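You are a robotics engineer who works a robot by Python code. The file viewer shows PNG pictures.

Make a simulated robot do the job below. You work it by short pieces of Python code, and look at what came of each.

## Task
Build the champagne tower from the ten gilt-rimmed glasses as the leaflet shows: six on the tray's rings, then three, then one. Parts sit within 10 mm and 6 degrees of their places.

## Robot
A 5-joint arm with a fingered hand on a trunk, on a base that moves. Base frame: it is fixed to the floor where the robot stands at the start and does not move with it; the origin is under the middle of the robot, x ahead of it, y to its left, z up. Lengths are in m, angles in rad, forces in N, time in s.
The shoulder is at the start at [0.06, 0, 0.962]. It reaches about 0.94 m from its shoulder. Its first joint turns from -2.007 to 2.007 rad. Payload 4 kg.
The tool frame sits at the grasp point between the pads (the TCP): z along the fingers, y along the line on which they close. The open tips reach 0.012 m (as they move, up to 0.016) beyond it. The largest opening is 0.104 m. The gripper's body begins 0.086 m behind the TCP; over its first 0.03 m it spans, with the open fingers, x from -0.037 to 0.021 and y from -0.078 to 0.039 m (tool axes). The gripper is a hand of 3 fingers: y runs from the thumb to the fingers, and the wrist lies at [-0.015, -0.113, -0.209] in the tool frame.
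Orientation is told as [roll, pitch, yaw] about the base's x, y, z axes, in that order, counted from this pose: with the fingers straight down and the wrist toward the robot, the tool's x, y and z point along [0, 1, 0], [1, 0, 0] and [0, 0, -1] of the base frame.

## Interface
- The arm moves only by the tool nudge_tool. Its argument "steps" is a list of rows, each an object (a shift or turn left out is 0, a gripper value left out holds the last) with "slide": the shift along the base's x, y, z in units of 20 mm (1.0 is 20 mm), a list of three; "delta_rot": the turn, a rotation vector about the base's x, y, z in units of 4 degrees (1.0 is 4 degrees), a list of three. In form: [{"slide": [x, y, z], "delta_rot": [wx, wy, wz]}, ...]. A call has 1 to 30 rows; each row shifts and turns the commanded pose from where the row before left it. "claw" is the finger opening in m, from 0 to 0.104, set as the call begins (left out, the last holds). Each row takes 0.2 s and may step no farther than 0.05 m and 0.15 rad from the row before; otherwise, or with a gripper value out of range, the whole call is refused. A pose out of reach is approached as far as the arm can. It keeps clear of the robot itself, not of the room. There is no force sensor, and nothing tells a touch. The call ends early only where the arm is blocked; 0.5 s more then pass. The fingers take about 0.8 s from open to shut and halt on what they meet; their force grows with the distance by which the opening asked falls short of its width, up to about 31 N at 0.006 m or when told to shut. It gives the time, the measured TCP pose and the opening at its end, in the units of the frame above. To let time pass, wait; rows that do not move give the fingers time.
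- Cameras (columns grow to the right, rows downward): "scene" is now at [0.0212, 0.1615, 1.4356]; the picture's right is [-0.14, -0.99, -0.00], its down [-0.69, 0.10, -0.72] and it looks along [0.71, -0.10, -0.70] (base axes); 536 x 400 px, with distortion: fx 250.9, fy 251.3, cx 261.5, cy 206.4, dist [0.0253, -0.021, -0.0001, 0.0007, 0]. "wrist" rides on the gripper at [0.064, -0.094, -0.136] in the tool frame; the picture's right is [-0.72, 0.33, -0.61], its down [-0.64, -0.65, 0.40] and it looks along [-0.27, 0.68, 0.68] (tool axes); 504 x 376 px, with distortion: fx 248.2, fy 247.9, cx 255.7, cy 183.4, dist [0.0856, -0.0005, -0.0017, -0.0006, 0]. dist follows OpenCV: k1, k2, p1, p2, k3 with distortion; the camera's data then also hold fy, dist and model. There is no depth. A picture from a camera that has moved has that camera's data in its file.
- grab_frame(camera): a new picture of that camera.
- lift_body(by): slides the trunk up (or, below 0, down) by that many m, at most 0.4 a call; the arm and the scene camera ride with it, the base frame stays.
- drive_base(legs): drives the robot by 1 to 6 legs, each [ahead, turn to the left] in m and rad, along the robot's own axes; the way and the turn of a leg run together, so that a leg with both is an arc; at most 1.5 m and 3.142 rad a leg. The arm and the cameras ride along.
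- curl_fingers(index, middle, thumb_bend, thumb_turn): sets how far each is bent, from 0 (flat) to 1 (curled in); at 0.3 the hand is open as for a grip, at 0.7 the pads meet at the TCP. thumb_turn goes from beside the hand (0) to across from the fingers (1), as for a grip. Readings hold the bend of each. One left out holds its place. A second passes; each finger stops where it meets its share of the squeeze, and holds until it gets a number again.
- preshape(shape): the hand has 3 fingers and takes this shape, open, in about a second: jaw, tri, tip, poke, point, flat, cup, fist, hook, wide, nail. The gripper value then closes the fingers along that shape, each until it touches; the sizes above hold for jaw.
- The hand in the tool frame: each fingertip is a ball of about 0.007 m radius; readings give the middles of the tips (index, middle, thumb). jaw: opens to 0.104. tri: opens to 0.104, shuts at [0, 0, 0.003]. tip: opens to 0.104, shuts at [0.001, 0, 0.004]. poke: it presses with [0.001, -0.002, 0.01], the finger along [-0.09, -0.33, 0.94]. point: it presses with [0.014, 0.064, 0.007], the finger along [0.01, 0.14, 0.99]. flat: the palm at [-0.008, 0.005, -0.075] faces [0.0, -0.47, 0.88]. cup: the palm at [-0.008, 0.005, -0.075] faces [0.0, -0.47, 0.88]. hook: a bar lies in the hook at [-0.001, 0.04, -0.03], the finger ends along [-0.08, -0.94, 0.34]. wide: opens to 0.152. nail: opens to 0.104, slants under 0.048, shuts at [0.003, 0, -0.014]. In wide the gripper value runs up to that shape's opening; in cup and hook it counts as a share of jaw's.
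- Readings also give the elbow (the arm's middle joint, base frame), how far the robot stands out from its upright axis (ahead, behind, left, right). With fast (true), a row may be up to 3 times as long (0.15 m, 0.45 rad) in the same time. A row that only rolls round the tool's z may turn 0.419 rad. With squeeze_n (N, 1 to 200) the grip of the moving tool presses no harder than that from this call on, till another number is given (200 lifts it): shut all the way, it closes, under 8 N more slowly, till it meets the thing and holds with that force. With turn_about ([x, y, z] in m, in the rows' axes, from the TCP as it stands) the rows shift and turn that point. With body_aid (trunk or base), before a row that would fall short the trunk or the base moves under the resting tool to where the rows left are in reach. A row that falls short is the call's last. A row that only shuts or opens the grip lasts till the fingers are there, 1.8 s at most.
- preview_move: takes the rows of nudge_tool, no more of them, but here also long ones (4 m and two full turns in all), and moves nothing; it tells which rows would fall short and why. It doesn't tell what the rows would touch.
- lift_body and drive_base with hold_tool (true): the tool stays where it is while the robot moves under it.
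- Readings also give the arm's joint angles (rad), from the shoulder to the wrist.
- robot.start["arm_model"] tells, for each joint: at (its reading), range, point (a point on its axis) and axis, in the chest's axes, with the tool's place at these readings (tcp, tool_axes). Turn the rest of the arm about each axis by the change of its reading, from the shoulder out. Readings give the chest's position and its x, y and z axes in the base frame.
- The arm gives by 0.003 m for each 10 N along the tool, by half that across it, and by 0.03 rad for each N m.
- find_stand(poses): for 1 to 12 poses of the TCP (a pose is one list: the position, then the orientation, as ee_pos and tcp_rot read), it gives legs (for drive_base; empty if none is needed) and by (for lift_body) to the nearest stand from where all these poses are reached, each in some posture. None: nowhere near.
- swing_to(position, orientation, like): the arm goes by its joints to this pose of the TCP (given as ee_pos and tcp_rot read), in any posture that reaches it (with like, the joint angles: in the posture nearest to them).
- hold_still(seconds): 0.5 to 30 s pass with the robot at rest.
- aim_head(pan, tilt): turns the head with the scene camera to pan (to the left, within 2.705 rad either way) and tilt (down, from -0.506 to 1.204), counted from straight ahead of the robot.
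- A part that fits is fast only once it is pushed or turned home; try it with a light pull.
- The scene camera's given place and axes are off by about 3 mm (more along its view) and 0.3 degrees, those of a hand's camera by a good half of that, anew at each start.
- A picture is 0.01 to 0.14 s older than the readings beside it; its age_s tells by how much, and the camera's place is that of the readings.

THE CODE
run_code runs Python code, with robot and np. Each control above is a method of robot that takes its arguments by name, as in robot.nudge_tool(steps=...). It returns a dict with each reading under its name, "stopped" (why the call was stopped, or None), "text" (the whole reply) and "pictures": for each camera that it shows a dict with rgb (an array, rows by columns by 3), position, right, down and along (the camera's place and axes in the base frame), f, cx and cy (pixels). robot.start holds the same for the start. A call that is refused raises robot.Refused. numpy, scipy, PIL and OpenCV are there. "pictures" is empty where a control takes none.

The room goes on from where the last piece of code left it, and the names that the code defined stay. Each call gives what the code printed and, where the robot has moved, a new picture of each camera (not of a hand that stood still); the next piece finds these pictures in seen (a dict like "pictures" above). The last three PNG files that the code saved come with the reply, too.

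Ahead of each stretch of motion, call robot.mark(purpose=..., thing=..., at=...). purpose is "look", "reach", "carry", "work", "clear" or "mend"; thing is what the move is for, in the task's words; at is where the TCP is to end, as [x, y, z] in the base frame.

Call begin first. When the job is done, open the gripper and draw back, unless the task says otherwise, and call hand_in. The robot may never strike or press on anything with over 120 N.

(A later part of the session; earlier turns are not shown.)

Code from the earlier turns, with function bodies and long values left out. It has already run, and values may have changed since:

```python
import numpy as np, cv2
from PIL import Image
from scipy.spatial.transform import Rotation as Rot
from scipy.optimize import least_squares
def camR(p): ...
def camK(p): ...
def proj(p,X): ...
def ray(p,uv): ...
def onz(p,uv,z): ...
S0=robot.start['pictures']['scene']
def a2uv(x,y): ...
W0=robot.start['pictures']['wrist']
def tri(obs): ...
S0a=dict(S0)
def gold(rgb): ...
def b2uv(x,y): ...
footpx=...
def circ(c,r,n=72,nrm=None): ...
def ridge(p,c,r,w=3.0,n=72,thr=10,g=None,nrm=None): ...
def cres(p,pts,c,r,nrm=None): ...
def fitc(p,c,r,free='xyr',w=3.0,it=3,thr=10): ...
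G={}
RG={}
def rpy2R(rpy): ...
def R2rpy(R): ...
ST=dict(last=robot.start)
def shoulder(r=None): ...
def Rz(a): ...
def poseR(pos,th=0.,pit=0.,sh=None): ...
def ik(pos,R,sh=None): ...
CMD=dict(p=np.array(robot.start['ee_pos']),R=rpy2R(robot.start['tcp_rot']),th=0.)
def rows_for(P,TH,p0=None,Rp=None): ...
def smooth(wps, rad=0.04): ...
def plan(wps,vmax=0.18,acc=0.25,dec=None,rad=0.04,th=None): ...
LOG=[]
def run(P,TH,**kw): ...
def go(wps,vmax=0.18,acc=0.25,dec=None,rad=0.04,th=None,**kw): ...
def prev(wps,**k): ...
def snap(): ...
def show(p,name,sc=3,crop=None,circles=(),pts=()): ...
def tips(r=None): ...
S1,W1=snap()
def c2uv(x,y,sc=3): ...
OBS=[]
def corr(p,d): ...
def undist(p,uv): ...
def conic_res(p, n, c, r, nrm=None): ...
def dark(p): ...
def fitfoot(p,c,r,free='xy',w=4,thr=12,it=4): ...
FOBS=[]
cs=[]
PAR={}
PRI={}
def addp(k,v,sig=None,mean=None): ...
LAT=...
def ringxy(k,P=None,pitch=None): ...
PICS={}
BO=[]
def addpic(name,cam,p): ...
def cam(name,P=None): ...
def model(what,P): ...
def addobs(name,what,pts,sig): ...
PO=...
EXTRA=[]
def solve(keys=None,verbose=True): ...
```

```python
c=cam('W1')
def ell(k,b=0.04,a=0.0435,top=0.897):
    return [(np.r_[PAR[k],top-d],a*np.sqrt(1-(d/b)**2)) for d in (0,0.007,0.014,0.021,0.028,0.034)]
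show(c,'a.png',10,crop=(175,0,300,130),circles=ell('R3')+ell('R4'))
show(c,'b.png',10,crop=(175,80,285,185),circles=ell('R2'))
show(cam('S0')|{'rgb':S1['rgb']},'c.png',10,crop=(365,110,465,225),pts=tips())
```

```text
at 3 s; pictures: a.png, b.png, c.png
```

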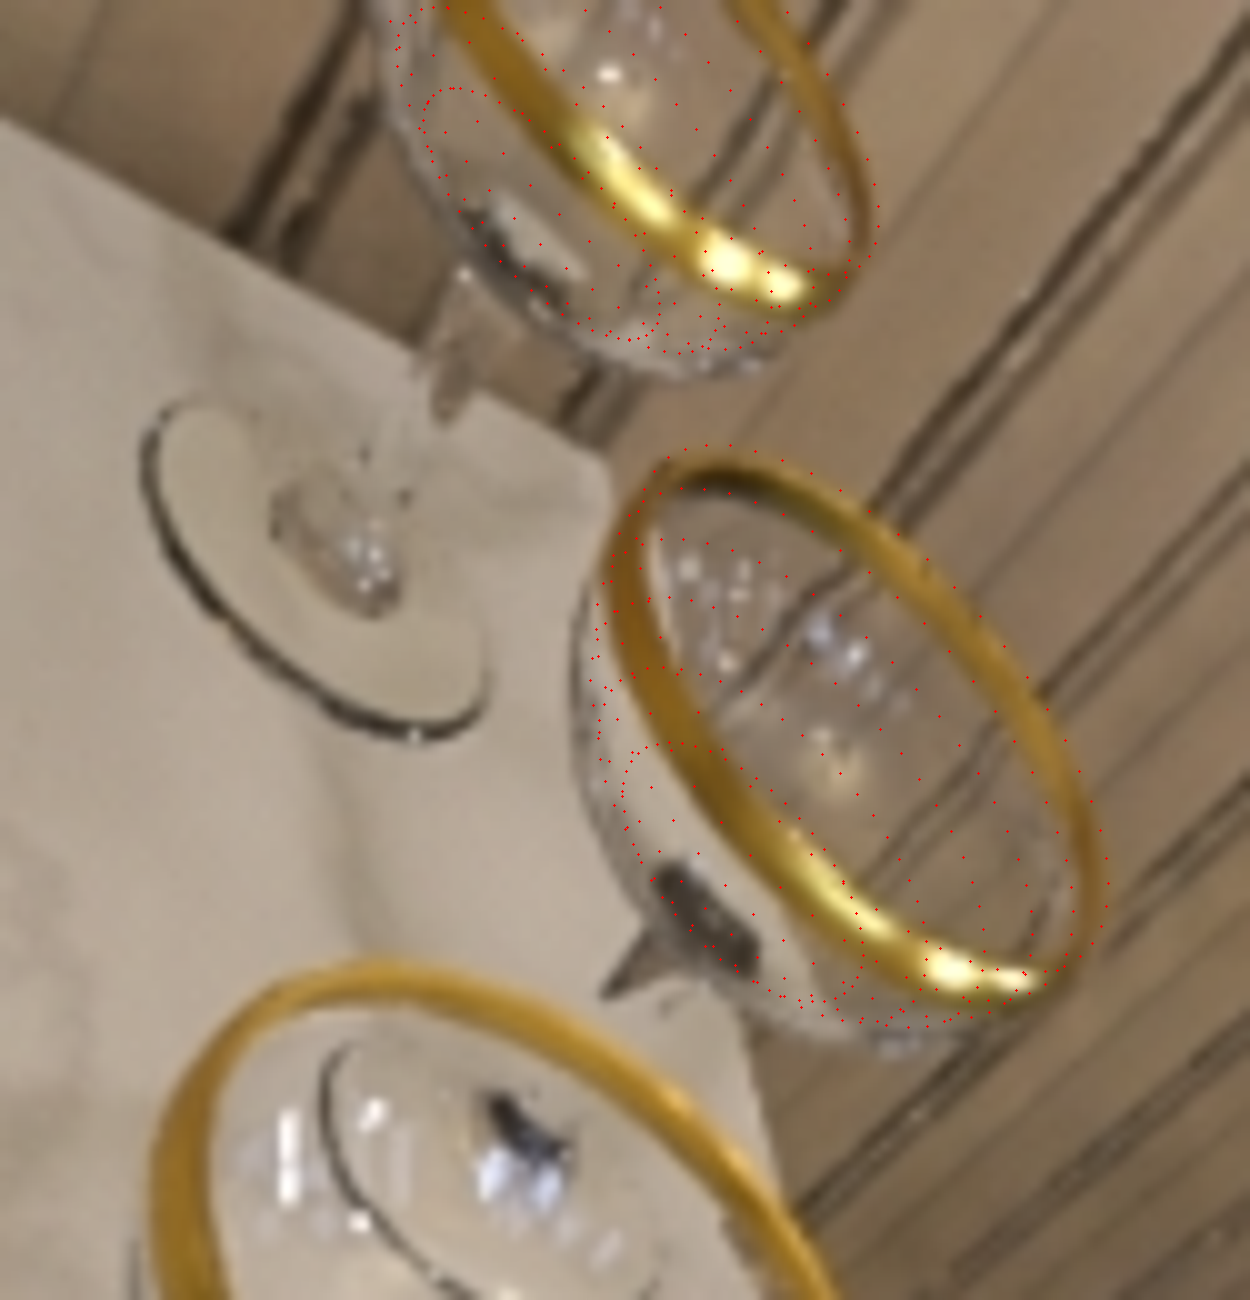

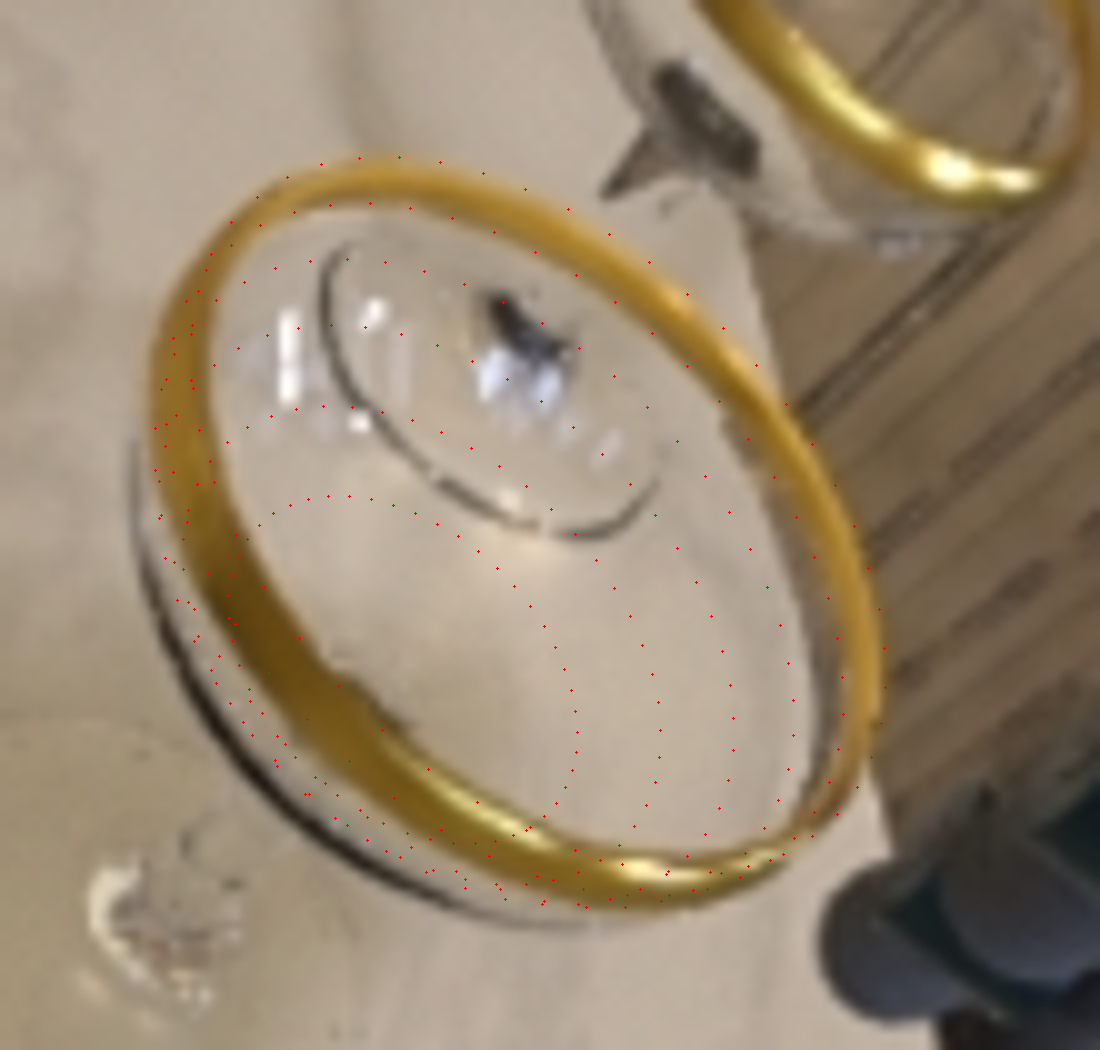

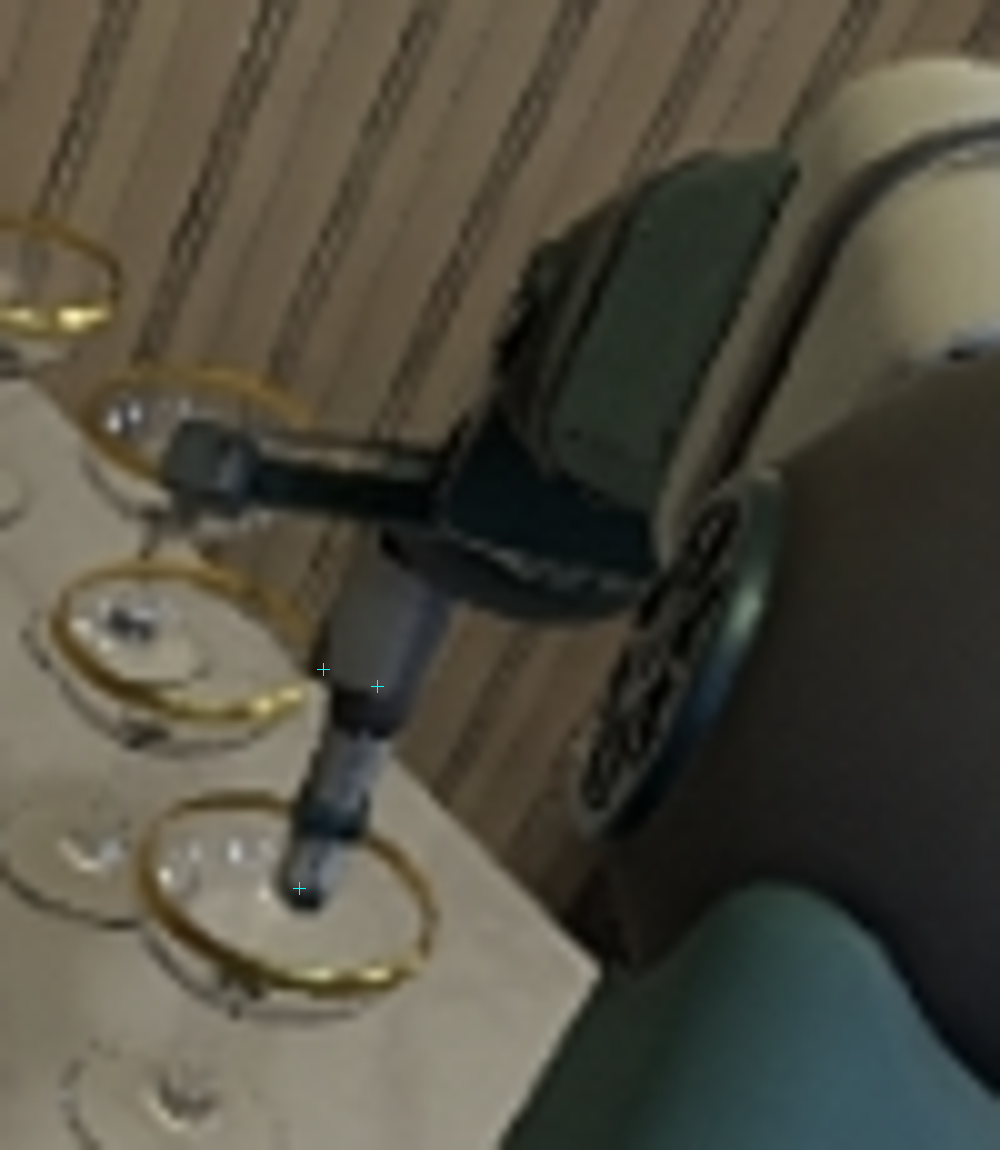

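```python
def grasp_pos(xy,z,th=0.):
    q=np.r_[xy,z]; R=poseR(q,th); return q+R[:,0]*0.001
q=grasp_pos(PAR['R1'],0.890); print(q)
r=go([[q[0],q[1],0.918],q],vmax=0.07,acc=0.12,rad=0.015)
def look(name,whats,feet=(),w=7,sig=1.5,img='a.png',thr=25):
    p=robot.grab_frame(camera='wrist')['pictures']['wrist']; addpic(name,'w',p); c=cam(name); 
    for what in whats:
        cc,rr=model(what,PAR); v,pts,e=fitc(c,cc,rr,free='xy',w=w,it=3,thr=thr)
        print(what,'fit',v[:2],'d mm',((v[:2]-cc[:2])*1000).round(1),len(pts),round(e,2))
        if len(pts)>=12:
            ok=abs(cres(c,pts,v[:3],v[3]))<1.8; addobs(name,what,pts[ok],sig)
    for k in feet:
        cc,rr=model(('foot',k),PAR); v,pts,e=fitfoot(c,cc,rr,w=3)
        print('foot',k,'d mm',((v[:2]-cc[:2])*1000).round(1),len(pts),round(e,2))
        if len(pts)>=20: addobs(name,('foot',k),pts,sig)
    return p
W2=look('W2',[('rim','R1'),('rim','R2'),('rim','R3')],feet=['R2','R4','R5'],w=9)
s=solve()
show(cam('W2'),'a.png',3,circles=[model((t,k),PAR) for k in G for t in('rim','foot')],pts=tips())
Rm=rpy2R(r['tcp_rot']); print('glass in tool',Rm.T@(np.r_[PAR['R1'],PAR['zrim']]-r['ee_pos']))
```

```text
[ 0.5528 -0.3394  0.89  ]
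t 5.1 rows 7 stopped None pos [0.5538, -0.34, 0.8897] err mm [ 1.  -0.6 -0.3] rot err deg [-0.16 -0.03  0.27] w 0.1038
('rim', 'R1') fit [ 0.5523 -0.3383] d mm [0.1 1.8] 40 0.72
('rim', 'R2') fit [ 0.6818 -0.3707] d mm [0.  1.8] 71 0.47
('rim', 'R3') fit [ 0.8088 -0.4435] d mm [-0.2  1.7] 63 0.72
foot R2 d mm [0.6 1.3] 41 0.23
foot R4 d mm [2.7 0.3] 43 0.24
foot R5 d mm [0.5 1.1] 28 0.15
cs [ 0.0004  0.0002 -0.0027 -0.0001 -0.0023 -0.0011] [2.2 1.9 3.6 1.6 2.2 2.1]
cw [ 0.0001 -0.0001  0.0011  0.0029  0.0025  0.0026] [1.4 1.4 2.3 2.  1.9 2. ]
L1 [0.513  0.3761] [2.5 3.3]
L2 [0.4967 0.2237] [2.2 2.5]
L3 [0.6889 0.4028] [3.2 3.5]
L4 [0.6809 0.247 ] [2.8 2.7]
R1 [ 0.5527 -0.3402] [1.8 2. ]
R2 [ 0.6828 -0.3727] [2.3 2.3]
R3 [ 0.8103 -0.4455] [3.  2.7]
R4 [ 0.9417 -0.4275] [3.7 2.8]
R5 [ 0.8485 -0.2412] [3.1 2.1]
R6 [ 0.9337 -0.0506] [3.8 2.3]
zrim [0.8919] [2.3]
rrim [0.043] [0.3]
zfoot [0.7848] [2.8]
rfoot [0.0357] [0.3]
tray [ 0.6212 -0.0068  0.0647  0.0948] [3.5 2.1 3.5 0.6]
zring [0.788] [3.]
rring [0.0382] [0.3]
corner [ 0.4734 -0.5435  0.7801] [1.9 2.6 2.9]
glass in tool [-0.0008 -0.0007 -0.0022]
at 5 s; pictures: scene, wrist, a.png
```

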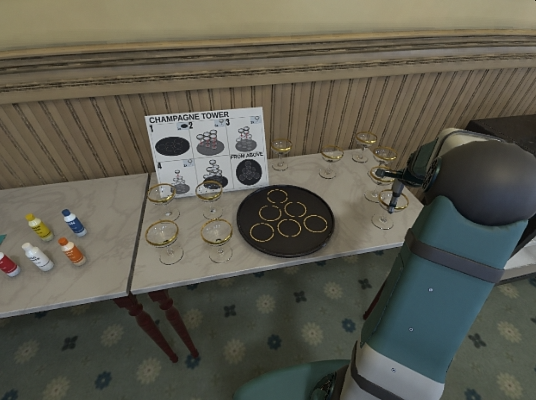

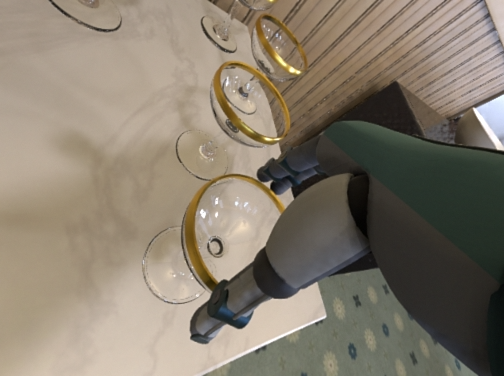

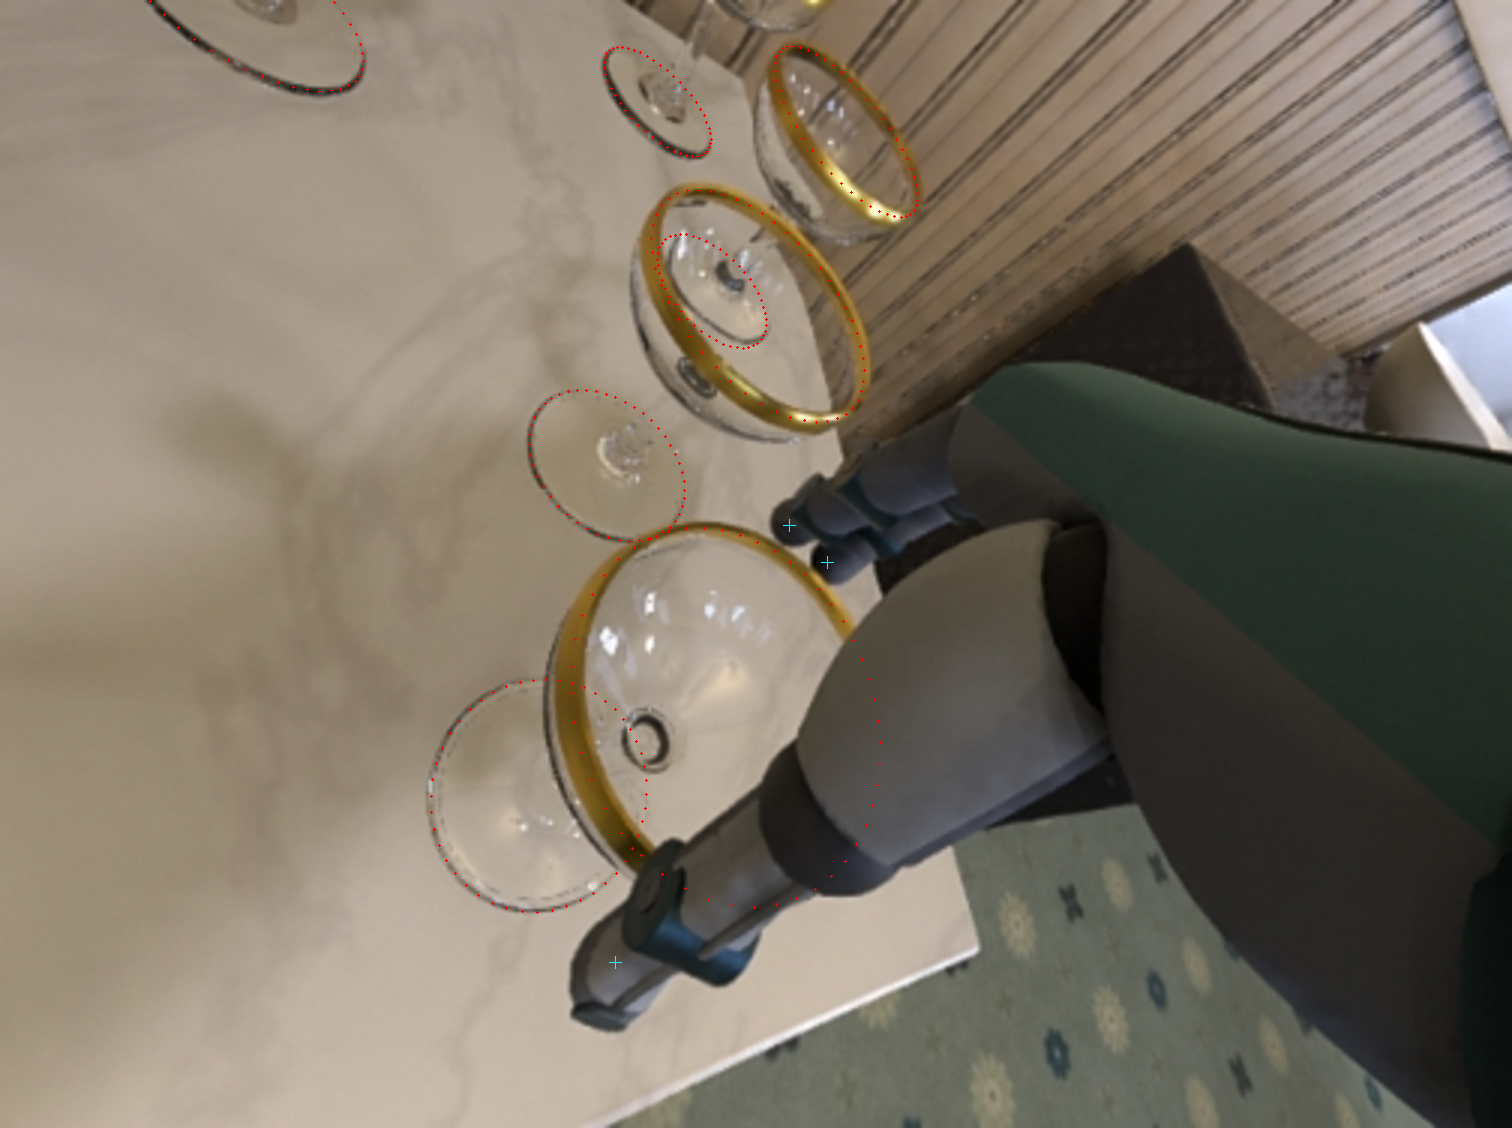

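```python
def grip(claw,n=1,**kw):
    r=robot.nudge_tool(steps=[{'slide':[0,0,0]}]*n,claw=claw,**kw); ST['last']=r; LOG.append(r)
    print('t',r['time_s'],r['stopped'],'pos',r['ee_pos'],'w',r['gripper_width'],'tips',r['fingertips'],r['bend']); return r
r=grip(0.0,squeeze_n=8)
def inhand(p=None,init=None,img=None,w=9):
    # rim circle (centre, tilt) and foot of the held glass, in the tool frame
    p=p or robot.grab_frame(camera='wrist')['pictures']['wrist']
    c=corr(p,PAR['cw']); r=ST['last']; Rm=rpy2R(r['tcp_rot']); t=np.array(r['ee_pos'])
    c0=t+Rm@(np.array([-0.001,0,-0.002]) if init is None else init)
    v,pts,e=fitc(c,c0,PAR['rrim'][0],free='xyz',w=w,it=4,thr=25)
    h=(PAR['zrim']-PAR['zfoot'])[0]
    vf,pf,ef=fitfoot(c,v[:3]-[0,0,h],PAR['rfoot'][0],w=5)
    a=Rm.T@(v[:3]-t); b=Rm.T@(vf[:3]-t)
    print('rim tool',(a*1000).round(1),len(pts),round(e,2),'foot tool',(b*1000).round(1),len(pf),round(ef,2),'| rim',v[:3],'foot',vf[:3])
    if img: show(c,img,3,circles=[(v[:3],v[3]),(vf[:3],vf[3])],pts=tips())
    return a,b,p
a0=inhand(W2); a1=inhand(img='a.png')
```

```text
t 6.4 None pos [0.5537, -0.3399, 0.8899] w 0.0803 tips [[0.0058, 0.0475, 0.004], [-0.0107, 0.0477, 0.0036], [0.0001, -0.0487, 0.0036]] [0.39, 0.39, 0.39, 0.98]
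rim tool [-0.2 -0.4 -1.2] 40 0.77 foot tool [  0.3  -0.5 105.8] 43 0.3 | rim [ 0.5533 -0.3398  0.8911] foot [ 0.5536 -0.3396  0.7841]
rim tool [-0.1 -1.  -1.9] 40 0.88 foot tool [  0.4  -1.3 105.2] 37 0.24 | rim [ 0.5528 -0.3394  0.8918] foot [ 0.5529 -0.3391  0.7847]
at 6 s; pictures: scene, wrist, a.png
```

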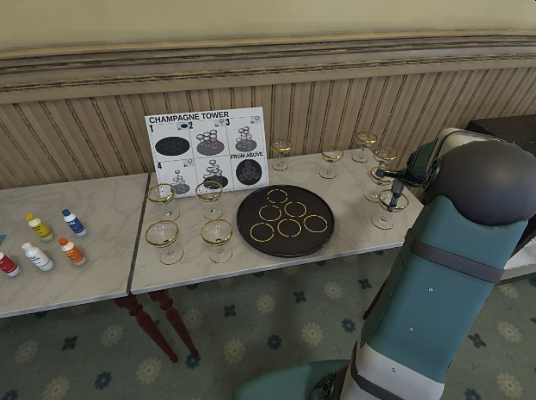

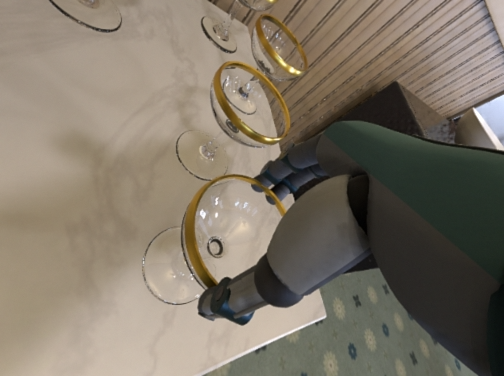

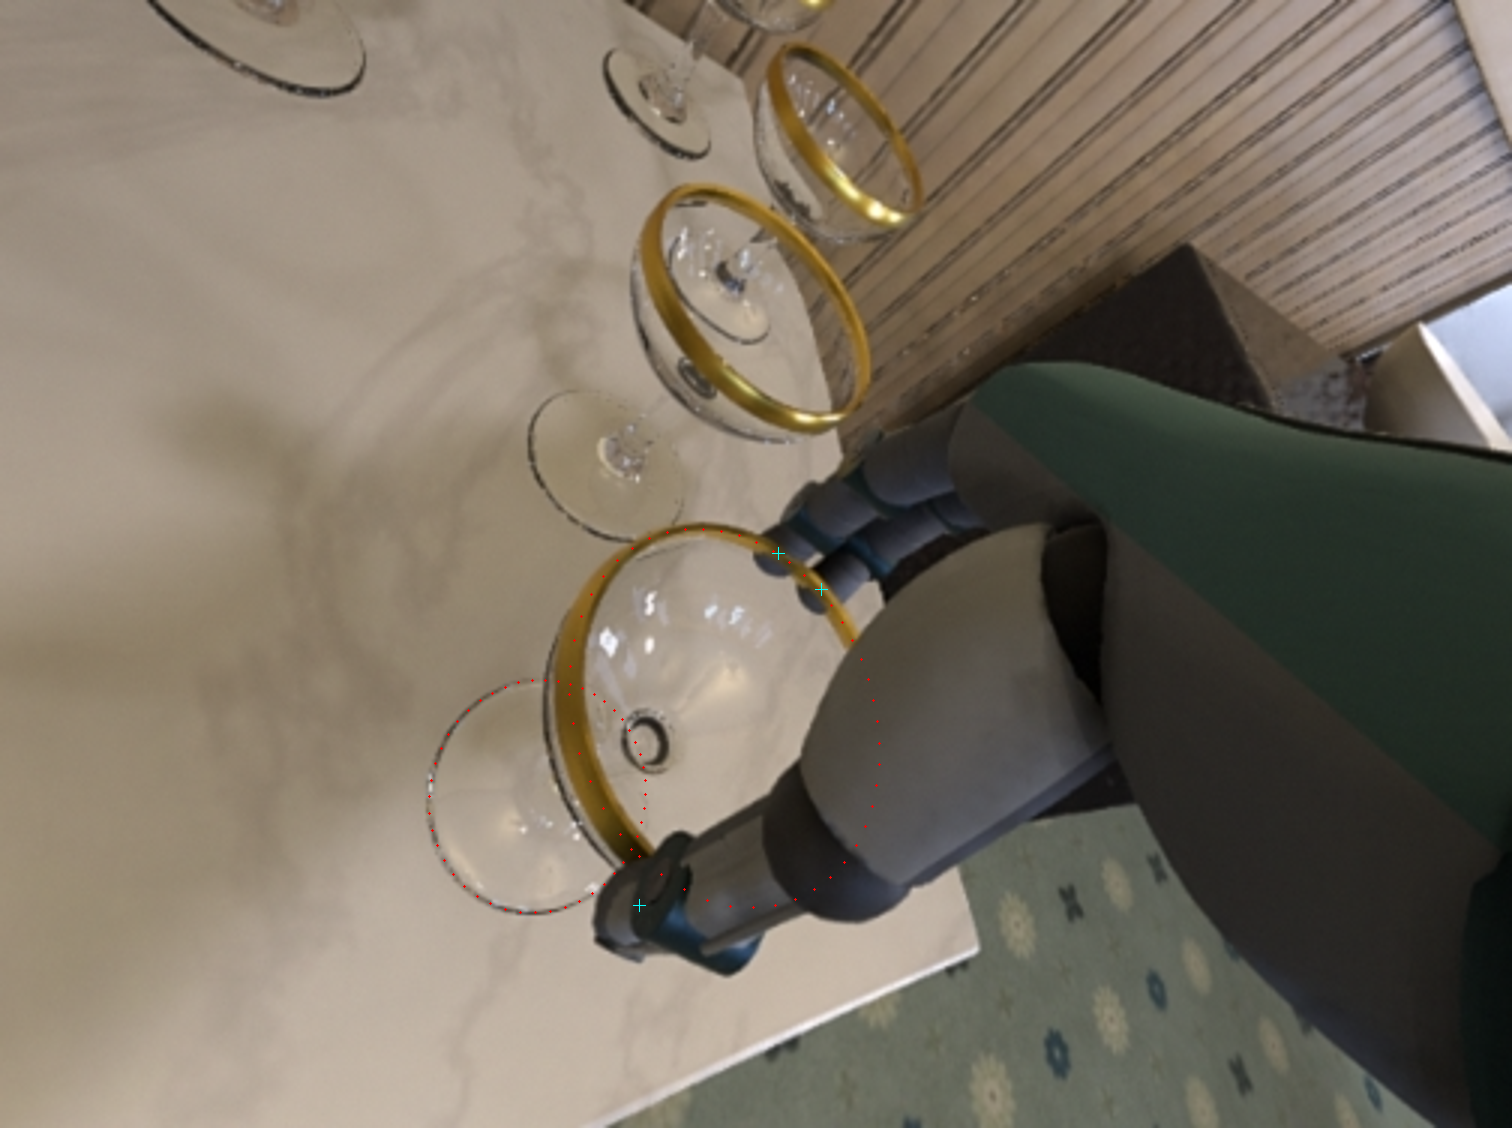

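```python
t=ringxy('C2'); q=CMD['p'].copy()
robot.mark(purpose='carry',thing='gilt-rimmed glass to the middle front ring',at=[float(t[0]),float(t[1]),0.895])
r=go([[q[0],q[1],0.96],[t[0],t[1],0.96],[t[0],t[1],0.918]],vmax=0.16,acc=0.15,rad=0.05)
a2=inhand(img='b.png')
W3=look('W3',[('ring',k) for k in ['A','B1','B2']]+[('rim','R6')],w=4,thr=15)
show(cam('W3'),'a.png',3,circles=[model(('rim',k),PAR) for k in G]+[model(('ring',k),PAR) for k in RG],pts=tips())
```

```text
t 10.5 rows 18 stopped None pos [0.5664, -0.0094, 0.9182] err mm [-0.2  1.   0.2] rot err deg [ 0.    0.   -0.05] w 0.0797
rim tool [-0.   0.5 -2.5] 39 0.89 foot tool [  1.7  -4.1 104.6] 26 0.34 | rim [ 0.5669 -0.0095  0.9207] foot [ 0.5624 -0.0075  0.8136]
('ring', 'A') fit [ 0.7299 -0.0007] d mm [-0.5 -0.9] 62 0.53
('ring', 'B1') fit [0.6452 0.0416] d mm [-0.2 -0.6] 58 0.27
('ring', 'B2') fit [ 0.6519 -0.0549] d mm [ 0.4 -2.6] 54 0.25
('rim', 'R6') fit [ 0.9313 -0.0507] d mm [-2.4 -0. ] 58 0.35
at 10 s; pictures: scene, wrist, b.png, a.png
```

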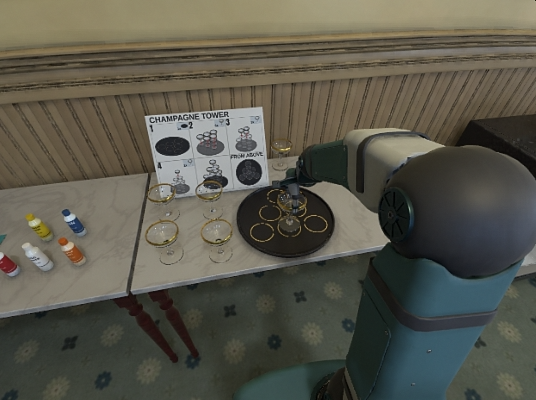

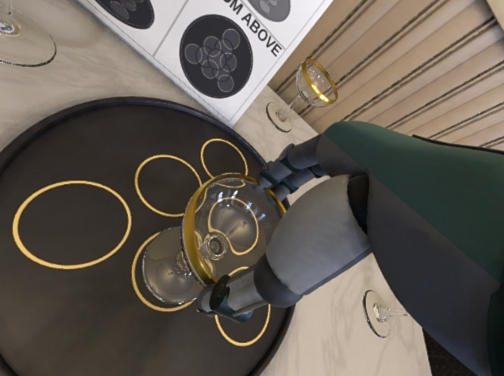

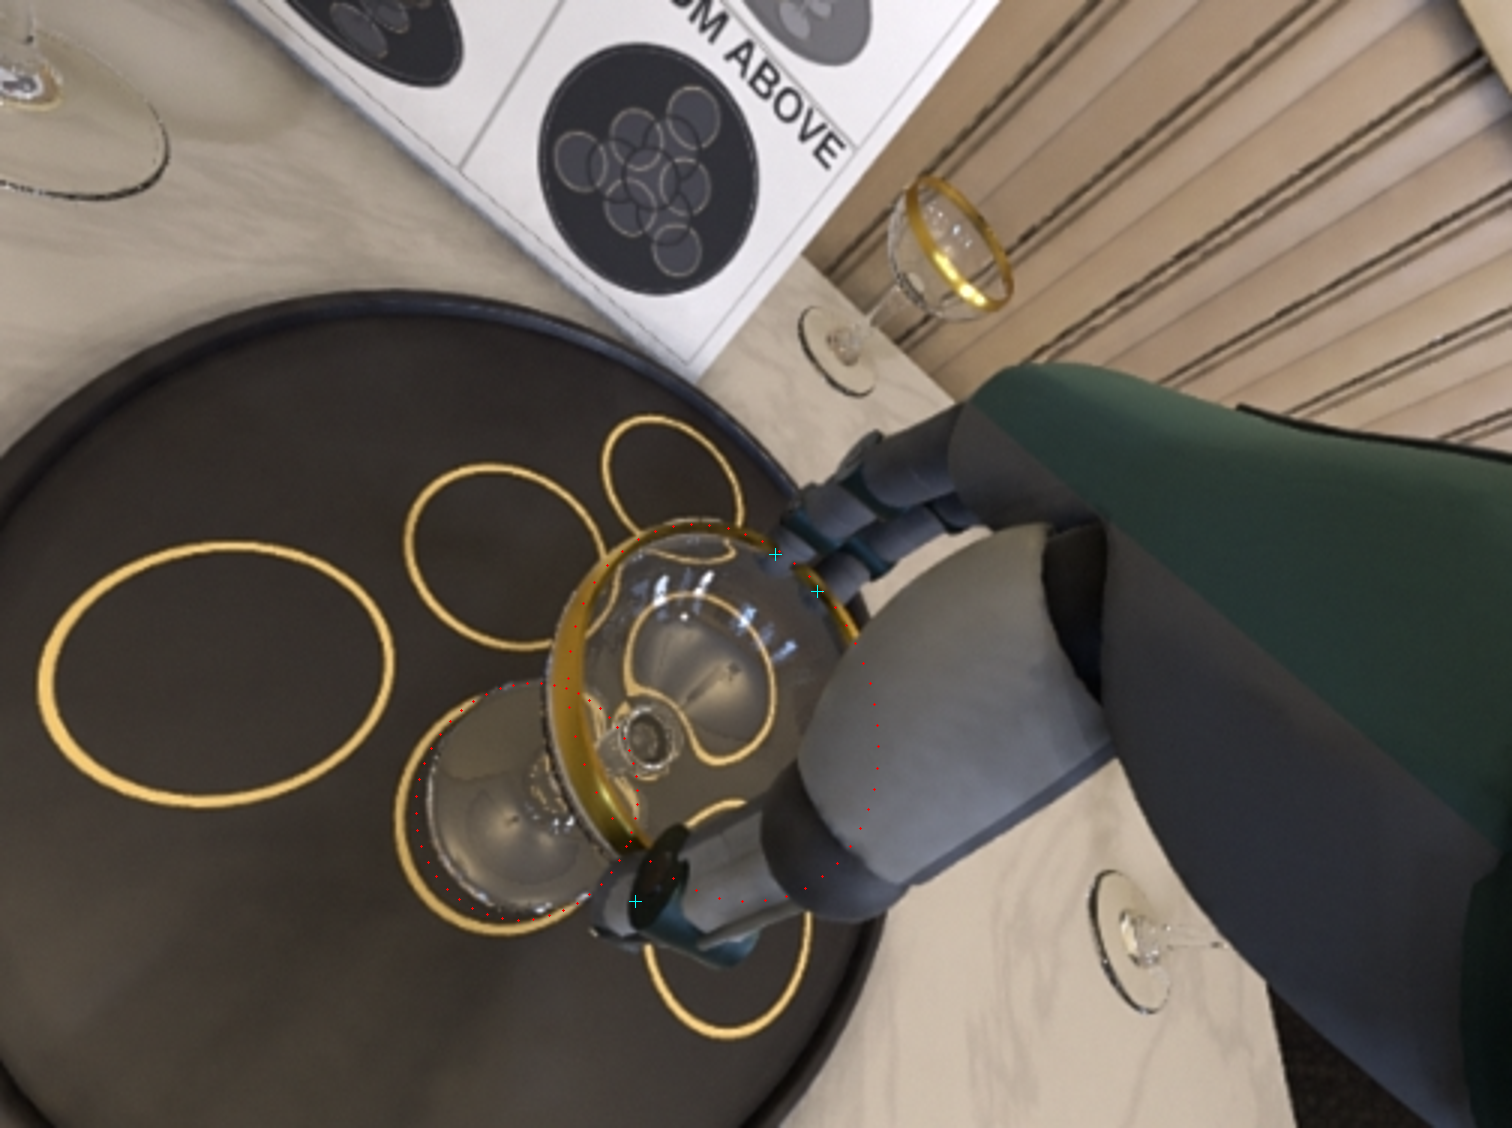

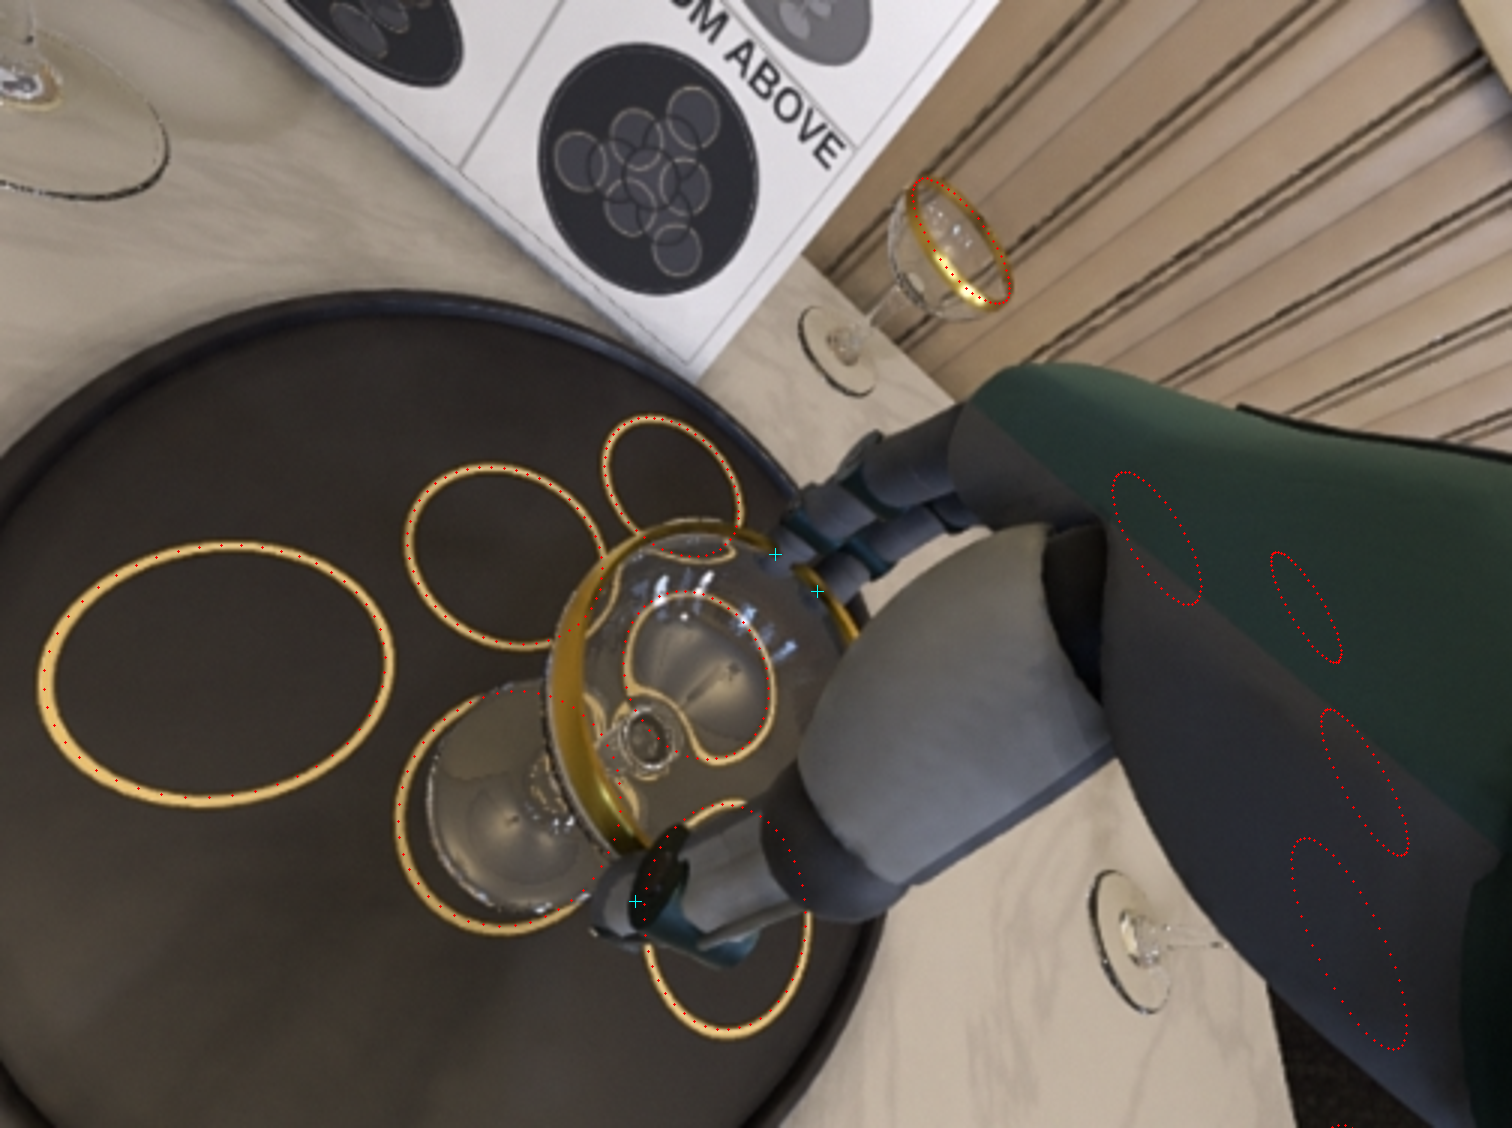

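```python
def mk(poly):
    m=np.zeros((376,504),np.uint8); cv2.fillPoly(m,[np.round(np.array(poly)/3).astype(np.int32)],1); return cv2.dilate(m,np.ones((3,3),np.uint8))>0
MHELD=mk([(540,700),(555,620),(600,560),(650,520),(720,510),(770,520),(800,485),(860,425),(960,395),(1010,355),(1100,355),(1250,400),(1512,440),(1512,1128),(1420,1128),(1190,920),(1105,770),(900,900),(850,930),(770,940),(740,980),(590,950),(580,900),(540,925),(460,905),(420,820),(430,740),(480,690),(540,670)])
MOPEN=mk([(765,520),(800,475),(860,430),(960,395),(1010,355),(1100,355),(1250,400),(1512,440),(1512,1128),(1420,1128),(1190,920),(1105,765),(890,880),(800,905),(750,980),(690,985),(625,1035),(565,1020),(570,950),(620,900),(665,835),(750,785),(795,720),(830,640),(875,590),(820,590),(770,545)])
def unmasked(pts,M):
    if M is None or len(pts)==0: return pts
    return pts[~M[pts[:,1].round().astype(int),pts[:,0].round().astype(int)]]
def fitm(c,cc,rr,M,free='xy',w=7,thr=25,it=3,g=None,tol=1.6):
    v=np.r_[cc,rr].astype(float); idx=['xyzr'.index(ch) for ch in free]; g=gold(c['rgb']) if g is None else g
    for _ in range(it):
        pts=unmasked(ridge(c,v[:3],v[3],w,thr=thr,g=g),M)
        if len(pts)<10: return v,pts[:0],9
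        n=undist(c,pts)
        def f(x):
            u=v.copy(); u[idx]=x; return conic_res(c,n,u[:3],u[3])
        s=least_squares(f,v[idx],loss='cauchy',f_scale=0.7,x_scale=1e-3); v[idx]=s.x
    ok=abs(s.fun)<tol
    return v,pts[ok],np.sqrt(np.mean(s.fun[ok]**2)) if ok.any() else 9
def observe(name,whats,M,w=7,sig=1.5,add=True):
    c=cam(name); out={}
    for what in whats:
        cc,rr=model(what,PAR)
        if what[0]=='foot': v,pts,e=fitm(c,cc,rr,M,w=3,thr=12,g=dark(c),tol=1.0)
        elif what[0]=='ring': v,pts,e=fitm(c,cc,rr,M,w=min(w,5),thr=15)
        else: v,pts,e=fitm(c,cc,rr,M,w=w,thr=25 if PICS[name][0]=='w' else 10)
        print(what,v[:3],'d mm',((v[:2]-cc[:2])*1000).round(1),len(pts),round(e,2)); out[what]=v
        if add and len(pts)>=14: addobs(name,what,pts,sig if what[0]!='ring' else sig*0.6)
    return out
BO[:]=[b for b in BO if b[0]!='W3']
addp('zring',0.788,0.01)
o=observe('W3',[('ring',k) for k in ['A','B1','C1','C2','C3']]+[('rim','R6'),('foot','R6'),('foot','L4'),('foot','R2')],MHELD)
s=solve()
print(PAR['n_W1'],PAR['n_W2'],PAR['n_W3'])
Image.fromarray(W3['rgb']).crop((165,0,275,110)).resize((1100,1100),Image.BICUBIC).save('a.png')
```

```text
('ring', 'A') [ 0.7303 -0.0004  0.788 ] d mm [-0.1 -0.6] 47 0.09
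('ring', 'B1') [0.6452 0.0416 0.788 ] d mm [-0.2 -0.7] 56 0.23
('ring', 'C1') [0.5601 0.0834 0.788 ] d mm [-0.3 -0.8] 72 0.47
('ring', 'C2') [ 0.566  -0.0112  0.788 ] d mm [-0.6 -0.8] 27 0.13
('ring', 'C3') [ 0.572  -0.1063  0.788 ] d mm [-0.7 -1.3] 27 0.05
('rim', 'R6') [ 0.9311 -0.0506  0.8919] d mm [-2.6  0. ] 47 0.17
('foot', 'R6') [ 0.9337 -0.0512  0.7848] d mm [-0.  -0.6] 45 0.21
('foot', 'L4') [0.6803 0.2456 0.7848] d mm [-0.6 -1.4] 24 0.16
('foot', 'R2') [ 0.6841 -0.3738  0.7848] d mm [ 1.3 -1.1] 50 0.29
cs [ 0.0003 -0.0001 -0.0003 -0.0006 -0.003  -0.0011] [1.7 1.6 2.1 1.5 2.1 1.7]
cw [-0.0003 -0.0004  0.0003  0.0026  0.0017  0.0018] [1.3 1.3 2.  1.7 1.6 1.8]
L1 [0.5132 0.3745] [2.2 2.1]
L2 [0.4969 0.2228] [1.9 1.6]
L3 [0.6884 0.401 ] [2.9 2.4]
L4 [0.6802 0.2458] [2.6 1.9]
R1 [ 0.5527 -0.3391] [1.7 1.7]
R2 [ 0.6824 -0.3716] [2.2 2. ]
R3 [ 0.8097 -0.4444] [2.8 2.4]
R4 [ 0.9406 -0.4265] [3.3 2.6]
R5 [ 0.8476 -0.2407] [2.9 2. ]
R6 [ 0.9322 -0.0506] [3.4 2.1]
zrim [0.8928] [2.1]
rrim [0.0428] [0.2]
zfoot [0.7862] [2.4]
rfoot [0.0355] [0.2]
tray [ 0.6196 -0.0066  0.063   0.0941] [2.2 1.5 2.4 0.5]
zring [0.7909] [2.5]
rring [0.0382] [0.2]
corner [ 0.4737 -0.5428  0.7806] [1.8 2.3 2.8]
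[-0.0004 -0.0001 -0.     -0.0005  0.0012 -0.0002] [ 0.0004 -0.      0.0001  0.001  -0.0004  0.0009] [-0.      0.     -0.0001 -0.0003 -0.0004 -0.0007]
at 10 s; pictures: a.png
```

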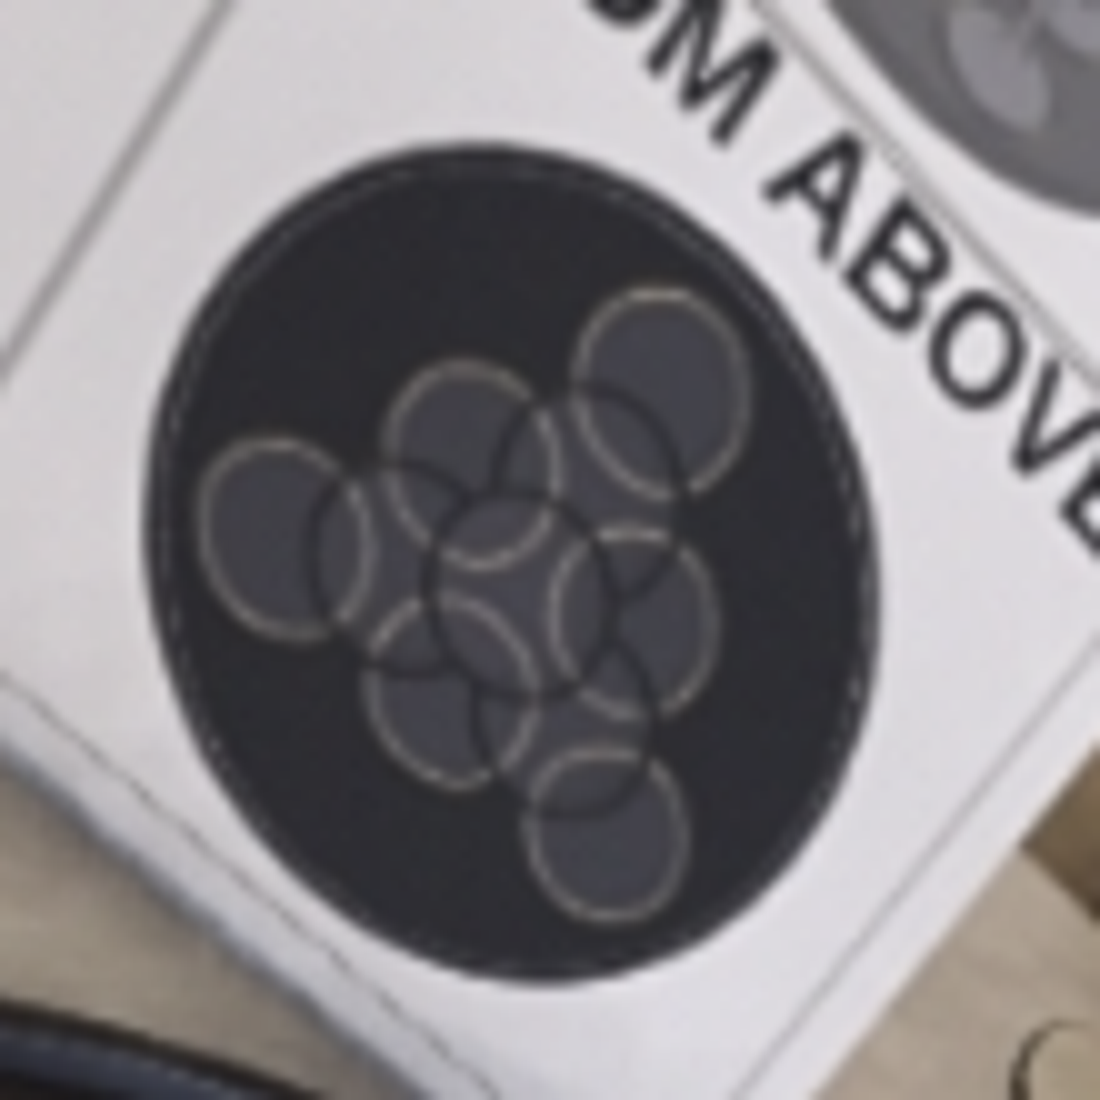

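```python
def toolcam(p,r):
    c=corr(p,PAR['cw']); Rm=rpy2R(r['tcp_rot']); t=np.array(r['ee_pos']); q=dict(c)
    q['position']=Rm.T@(c['position']-t)
    for k in('right','down','along'): q[k]=Rm.T@c[k]
    return q
TC=toolcam(W3,ST['last']); print(TC['position'])
def onx(c,uv,x):
    d=ray(c,uv)[0]; t=(x-c['position'][0])/d[0]; return c['position']+t*d
for x in (0.007,0.009,0.011):
    print(x,'closed disc',onx(TC,c2uv(660,872),x),'open disc',onx(TC,c2uv(650,892),x))
def skel(p,name,P,crop=(180,245,290,355)):
    q=dict(TC); q['rgb']=p['rgb']; show(q,name,10,crop=crop,circles=P)
skel(W3,'a.png',[(np.array([0,-0.0487,0.0036]),0.007),(np.array([0,-0.0535,-0.0055]),0.0075),(np.array([0,-0.059,-0.016]),0.009)])
skel(W1,'b.png',[(np.array([0,-0.0588,0.0021]),0.007),(np.array([0,-0.0595,-0.0055]),0.0075),(np.array([0,-0.060,-0.02]),0.009)])
```

```text
[ 0.064  -0.0939 -0.1372]
0.007 closed disc [ 0.007  -0.0479 -0.0151] open disc [ 0.007  -0.0513 -0.0147]
0.009 closed disc [ 0.009  -0.0495 -0.0194] open disc [ 0.009  -0.0528 -0.019 ]
0.011 closed disc [ 0.011  -0.0511 -0.0236] open disc [ 0.011  -0.0543 -0.0233]
at 10 s; pictures: a.png, b.png
```

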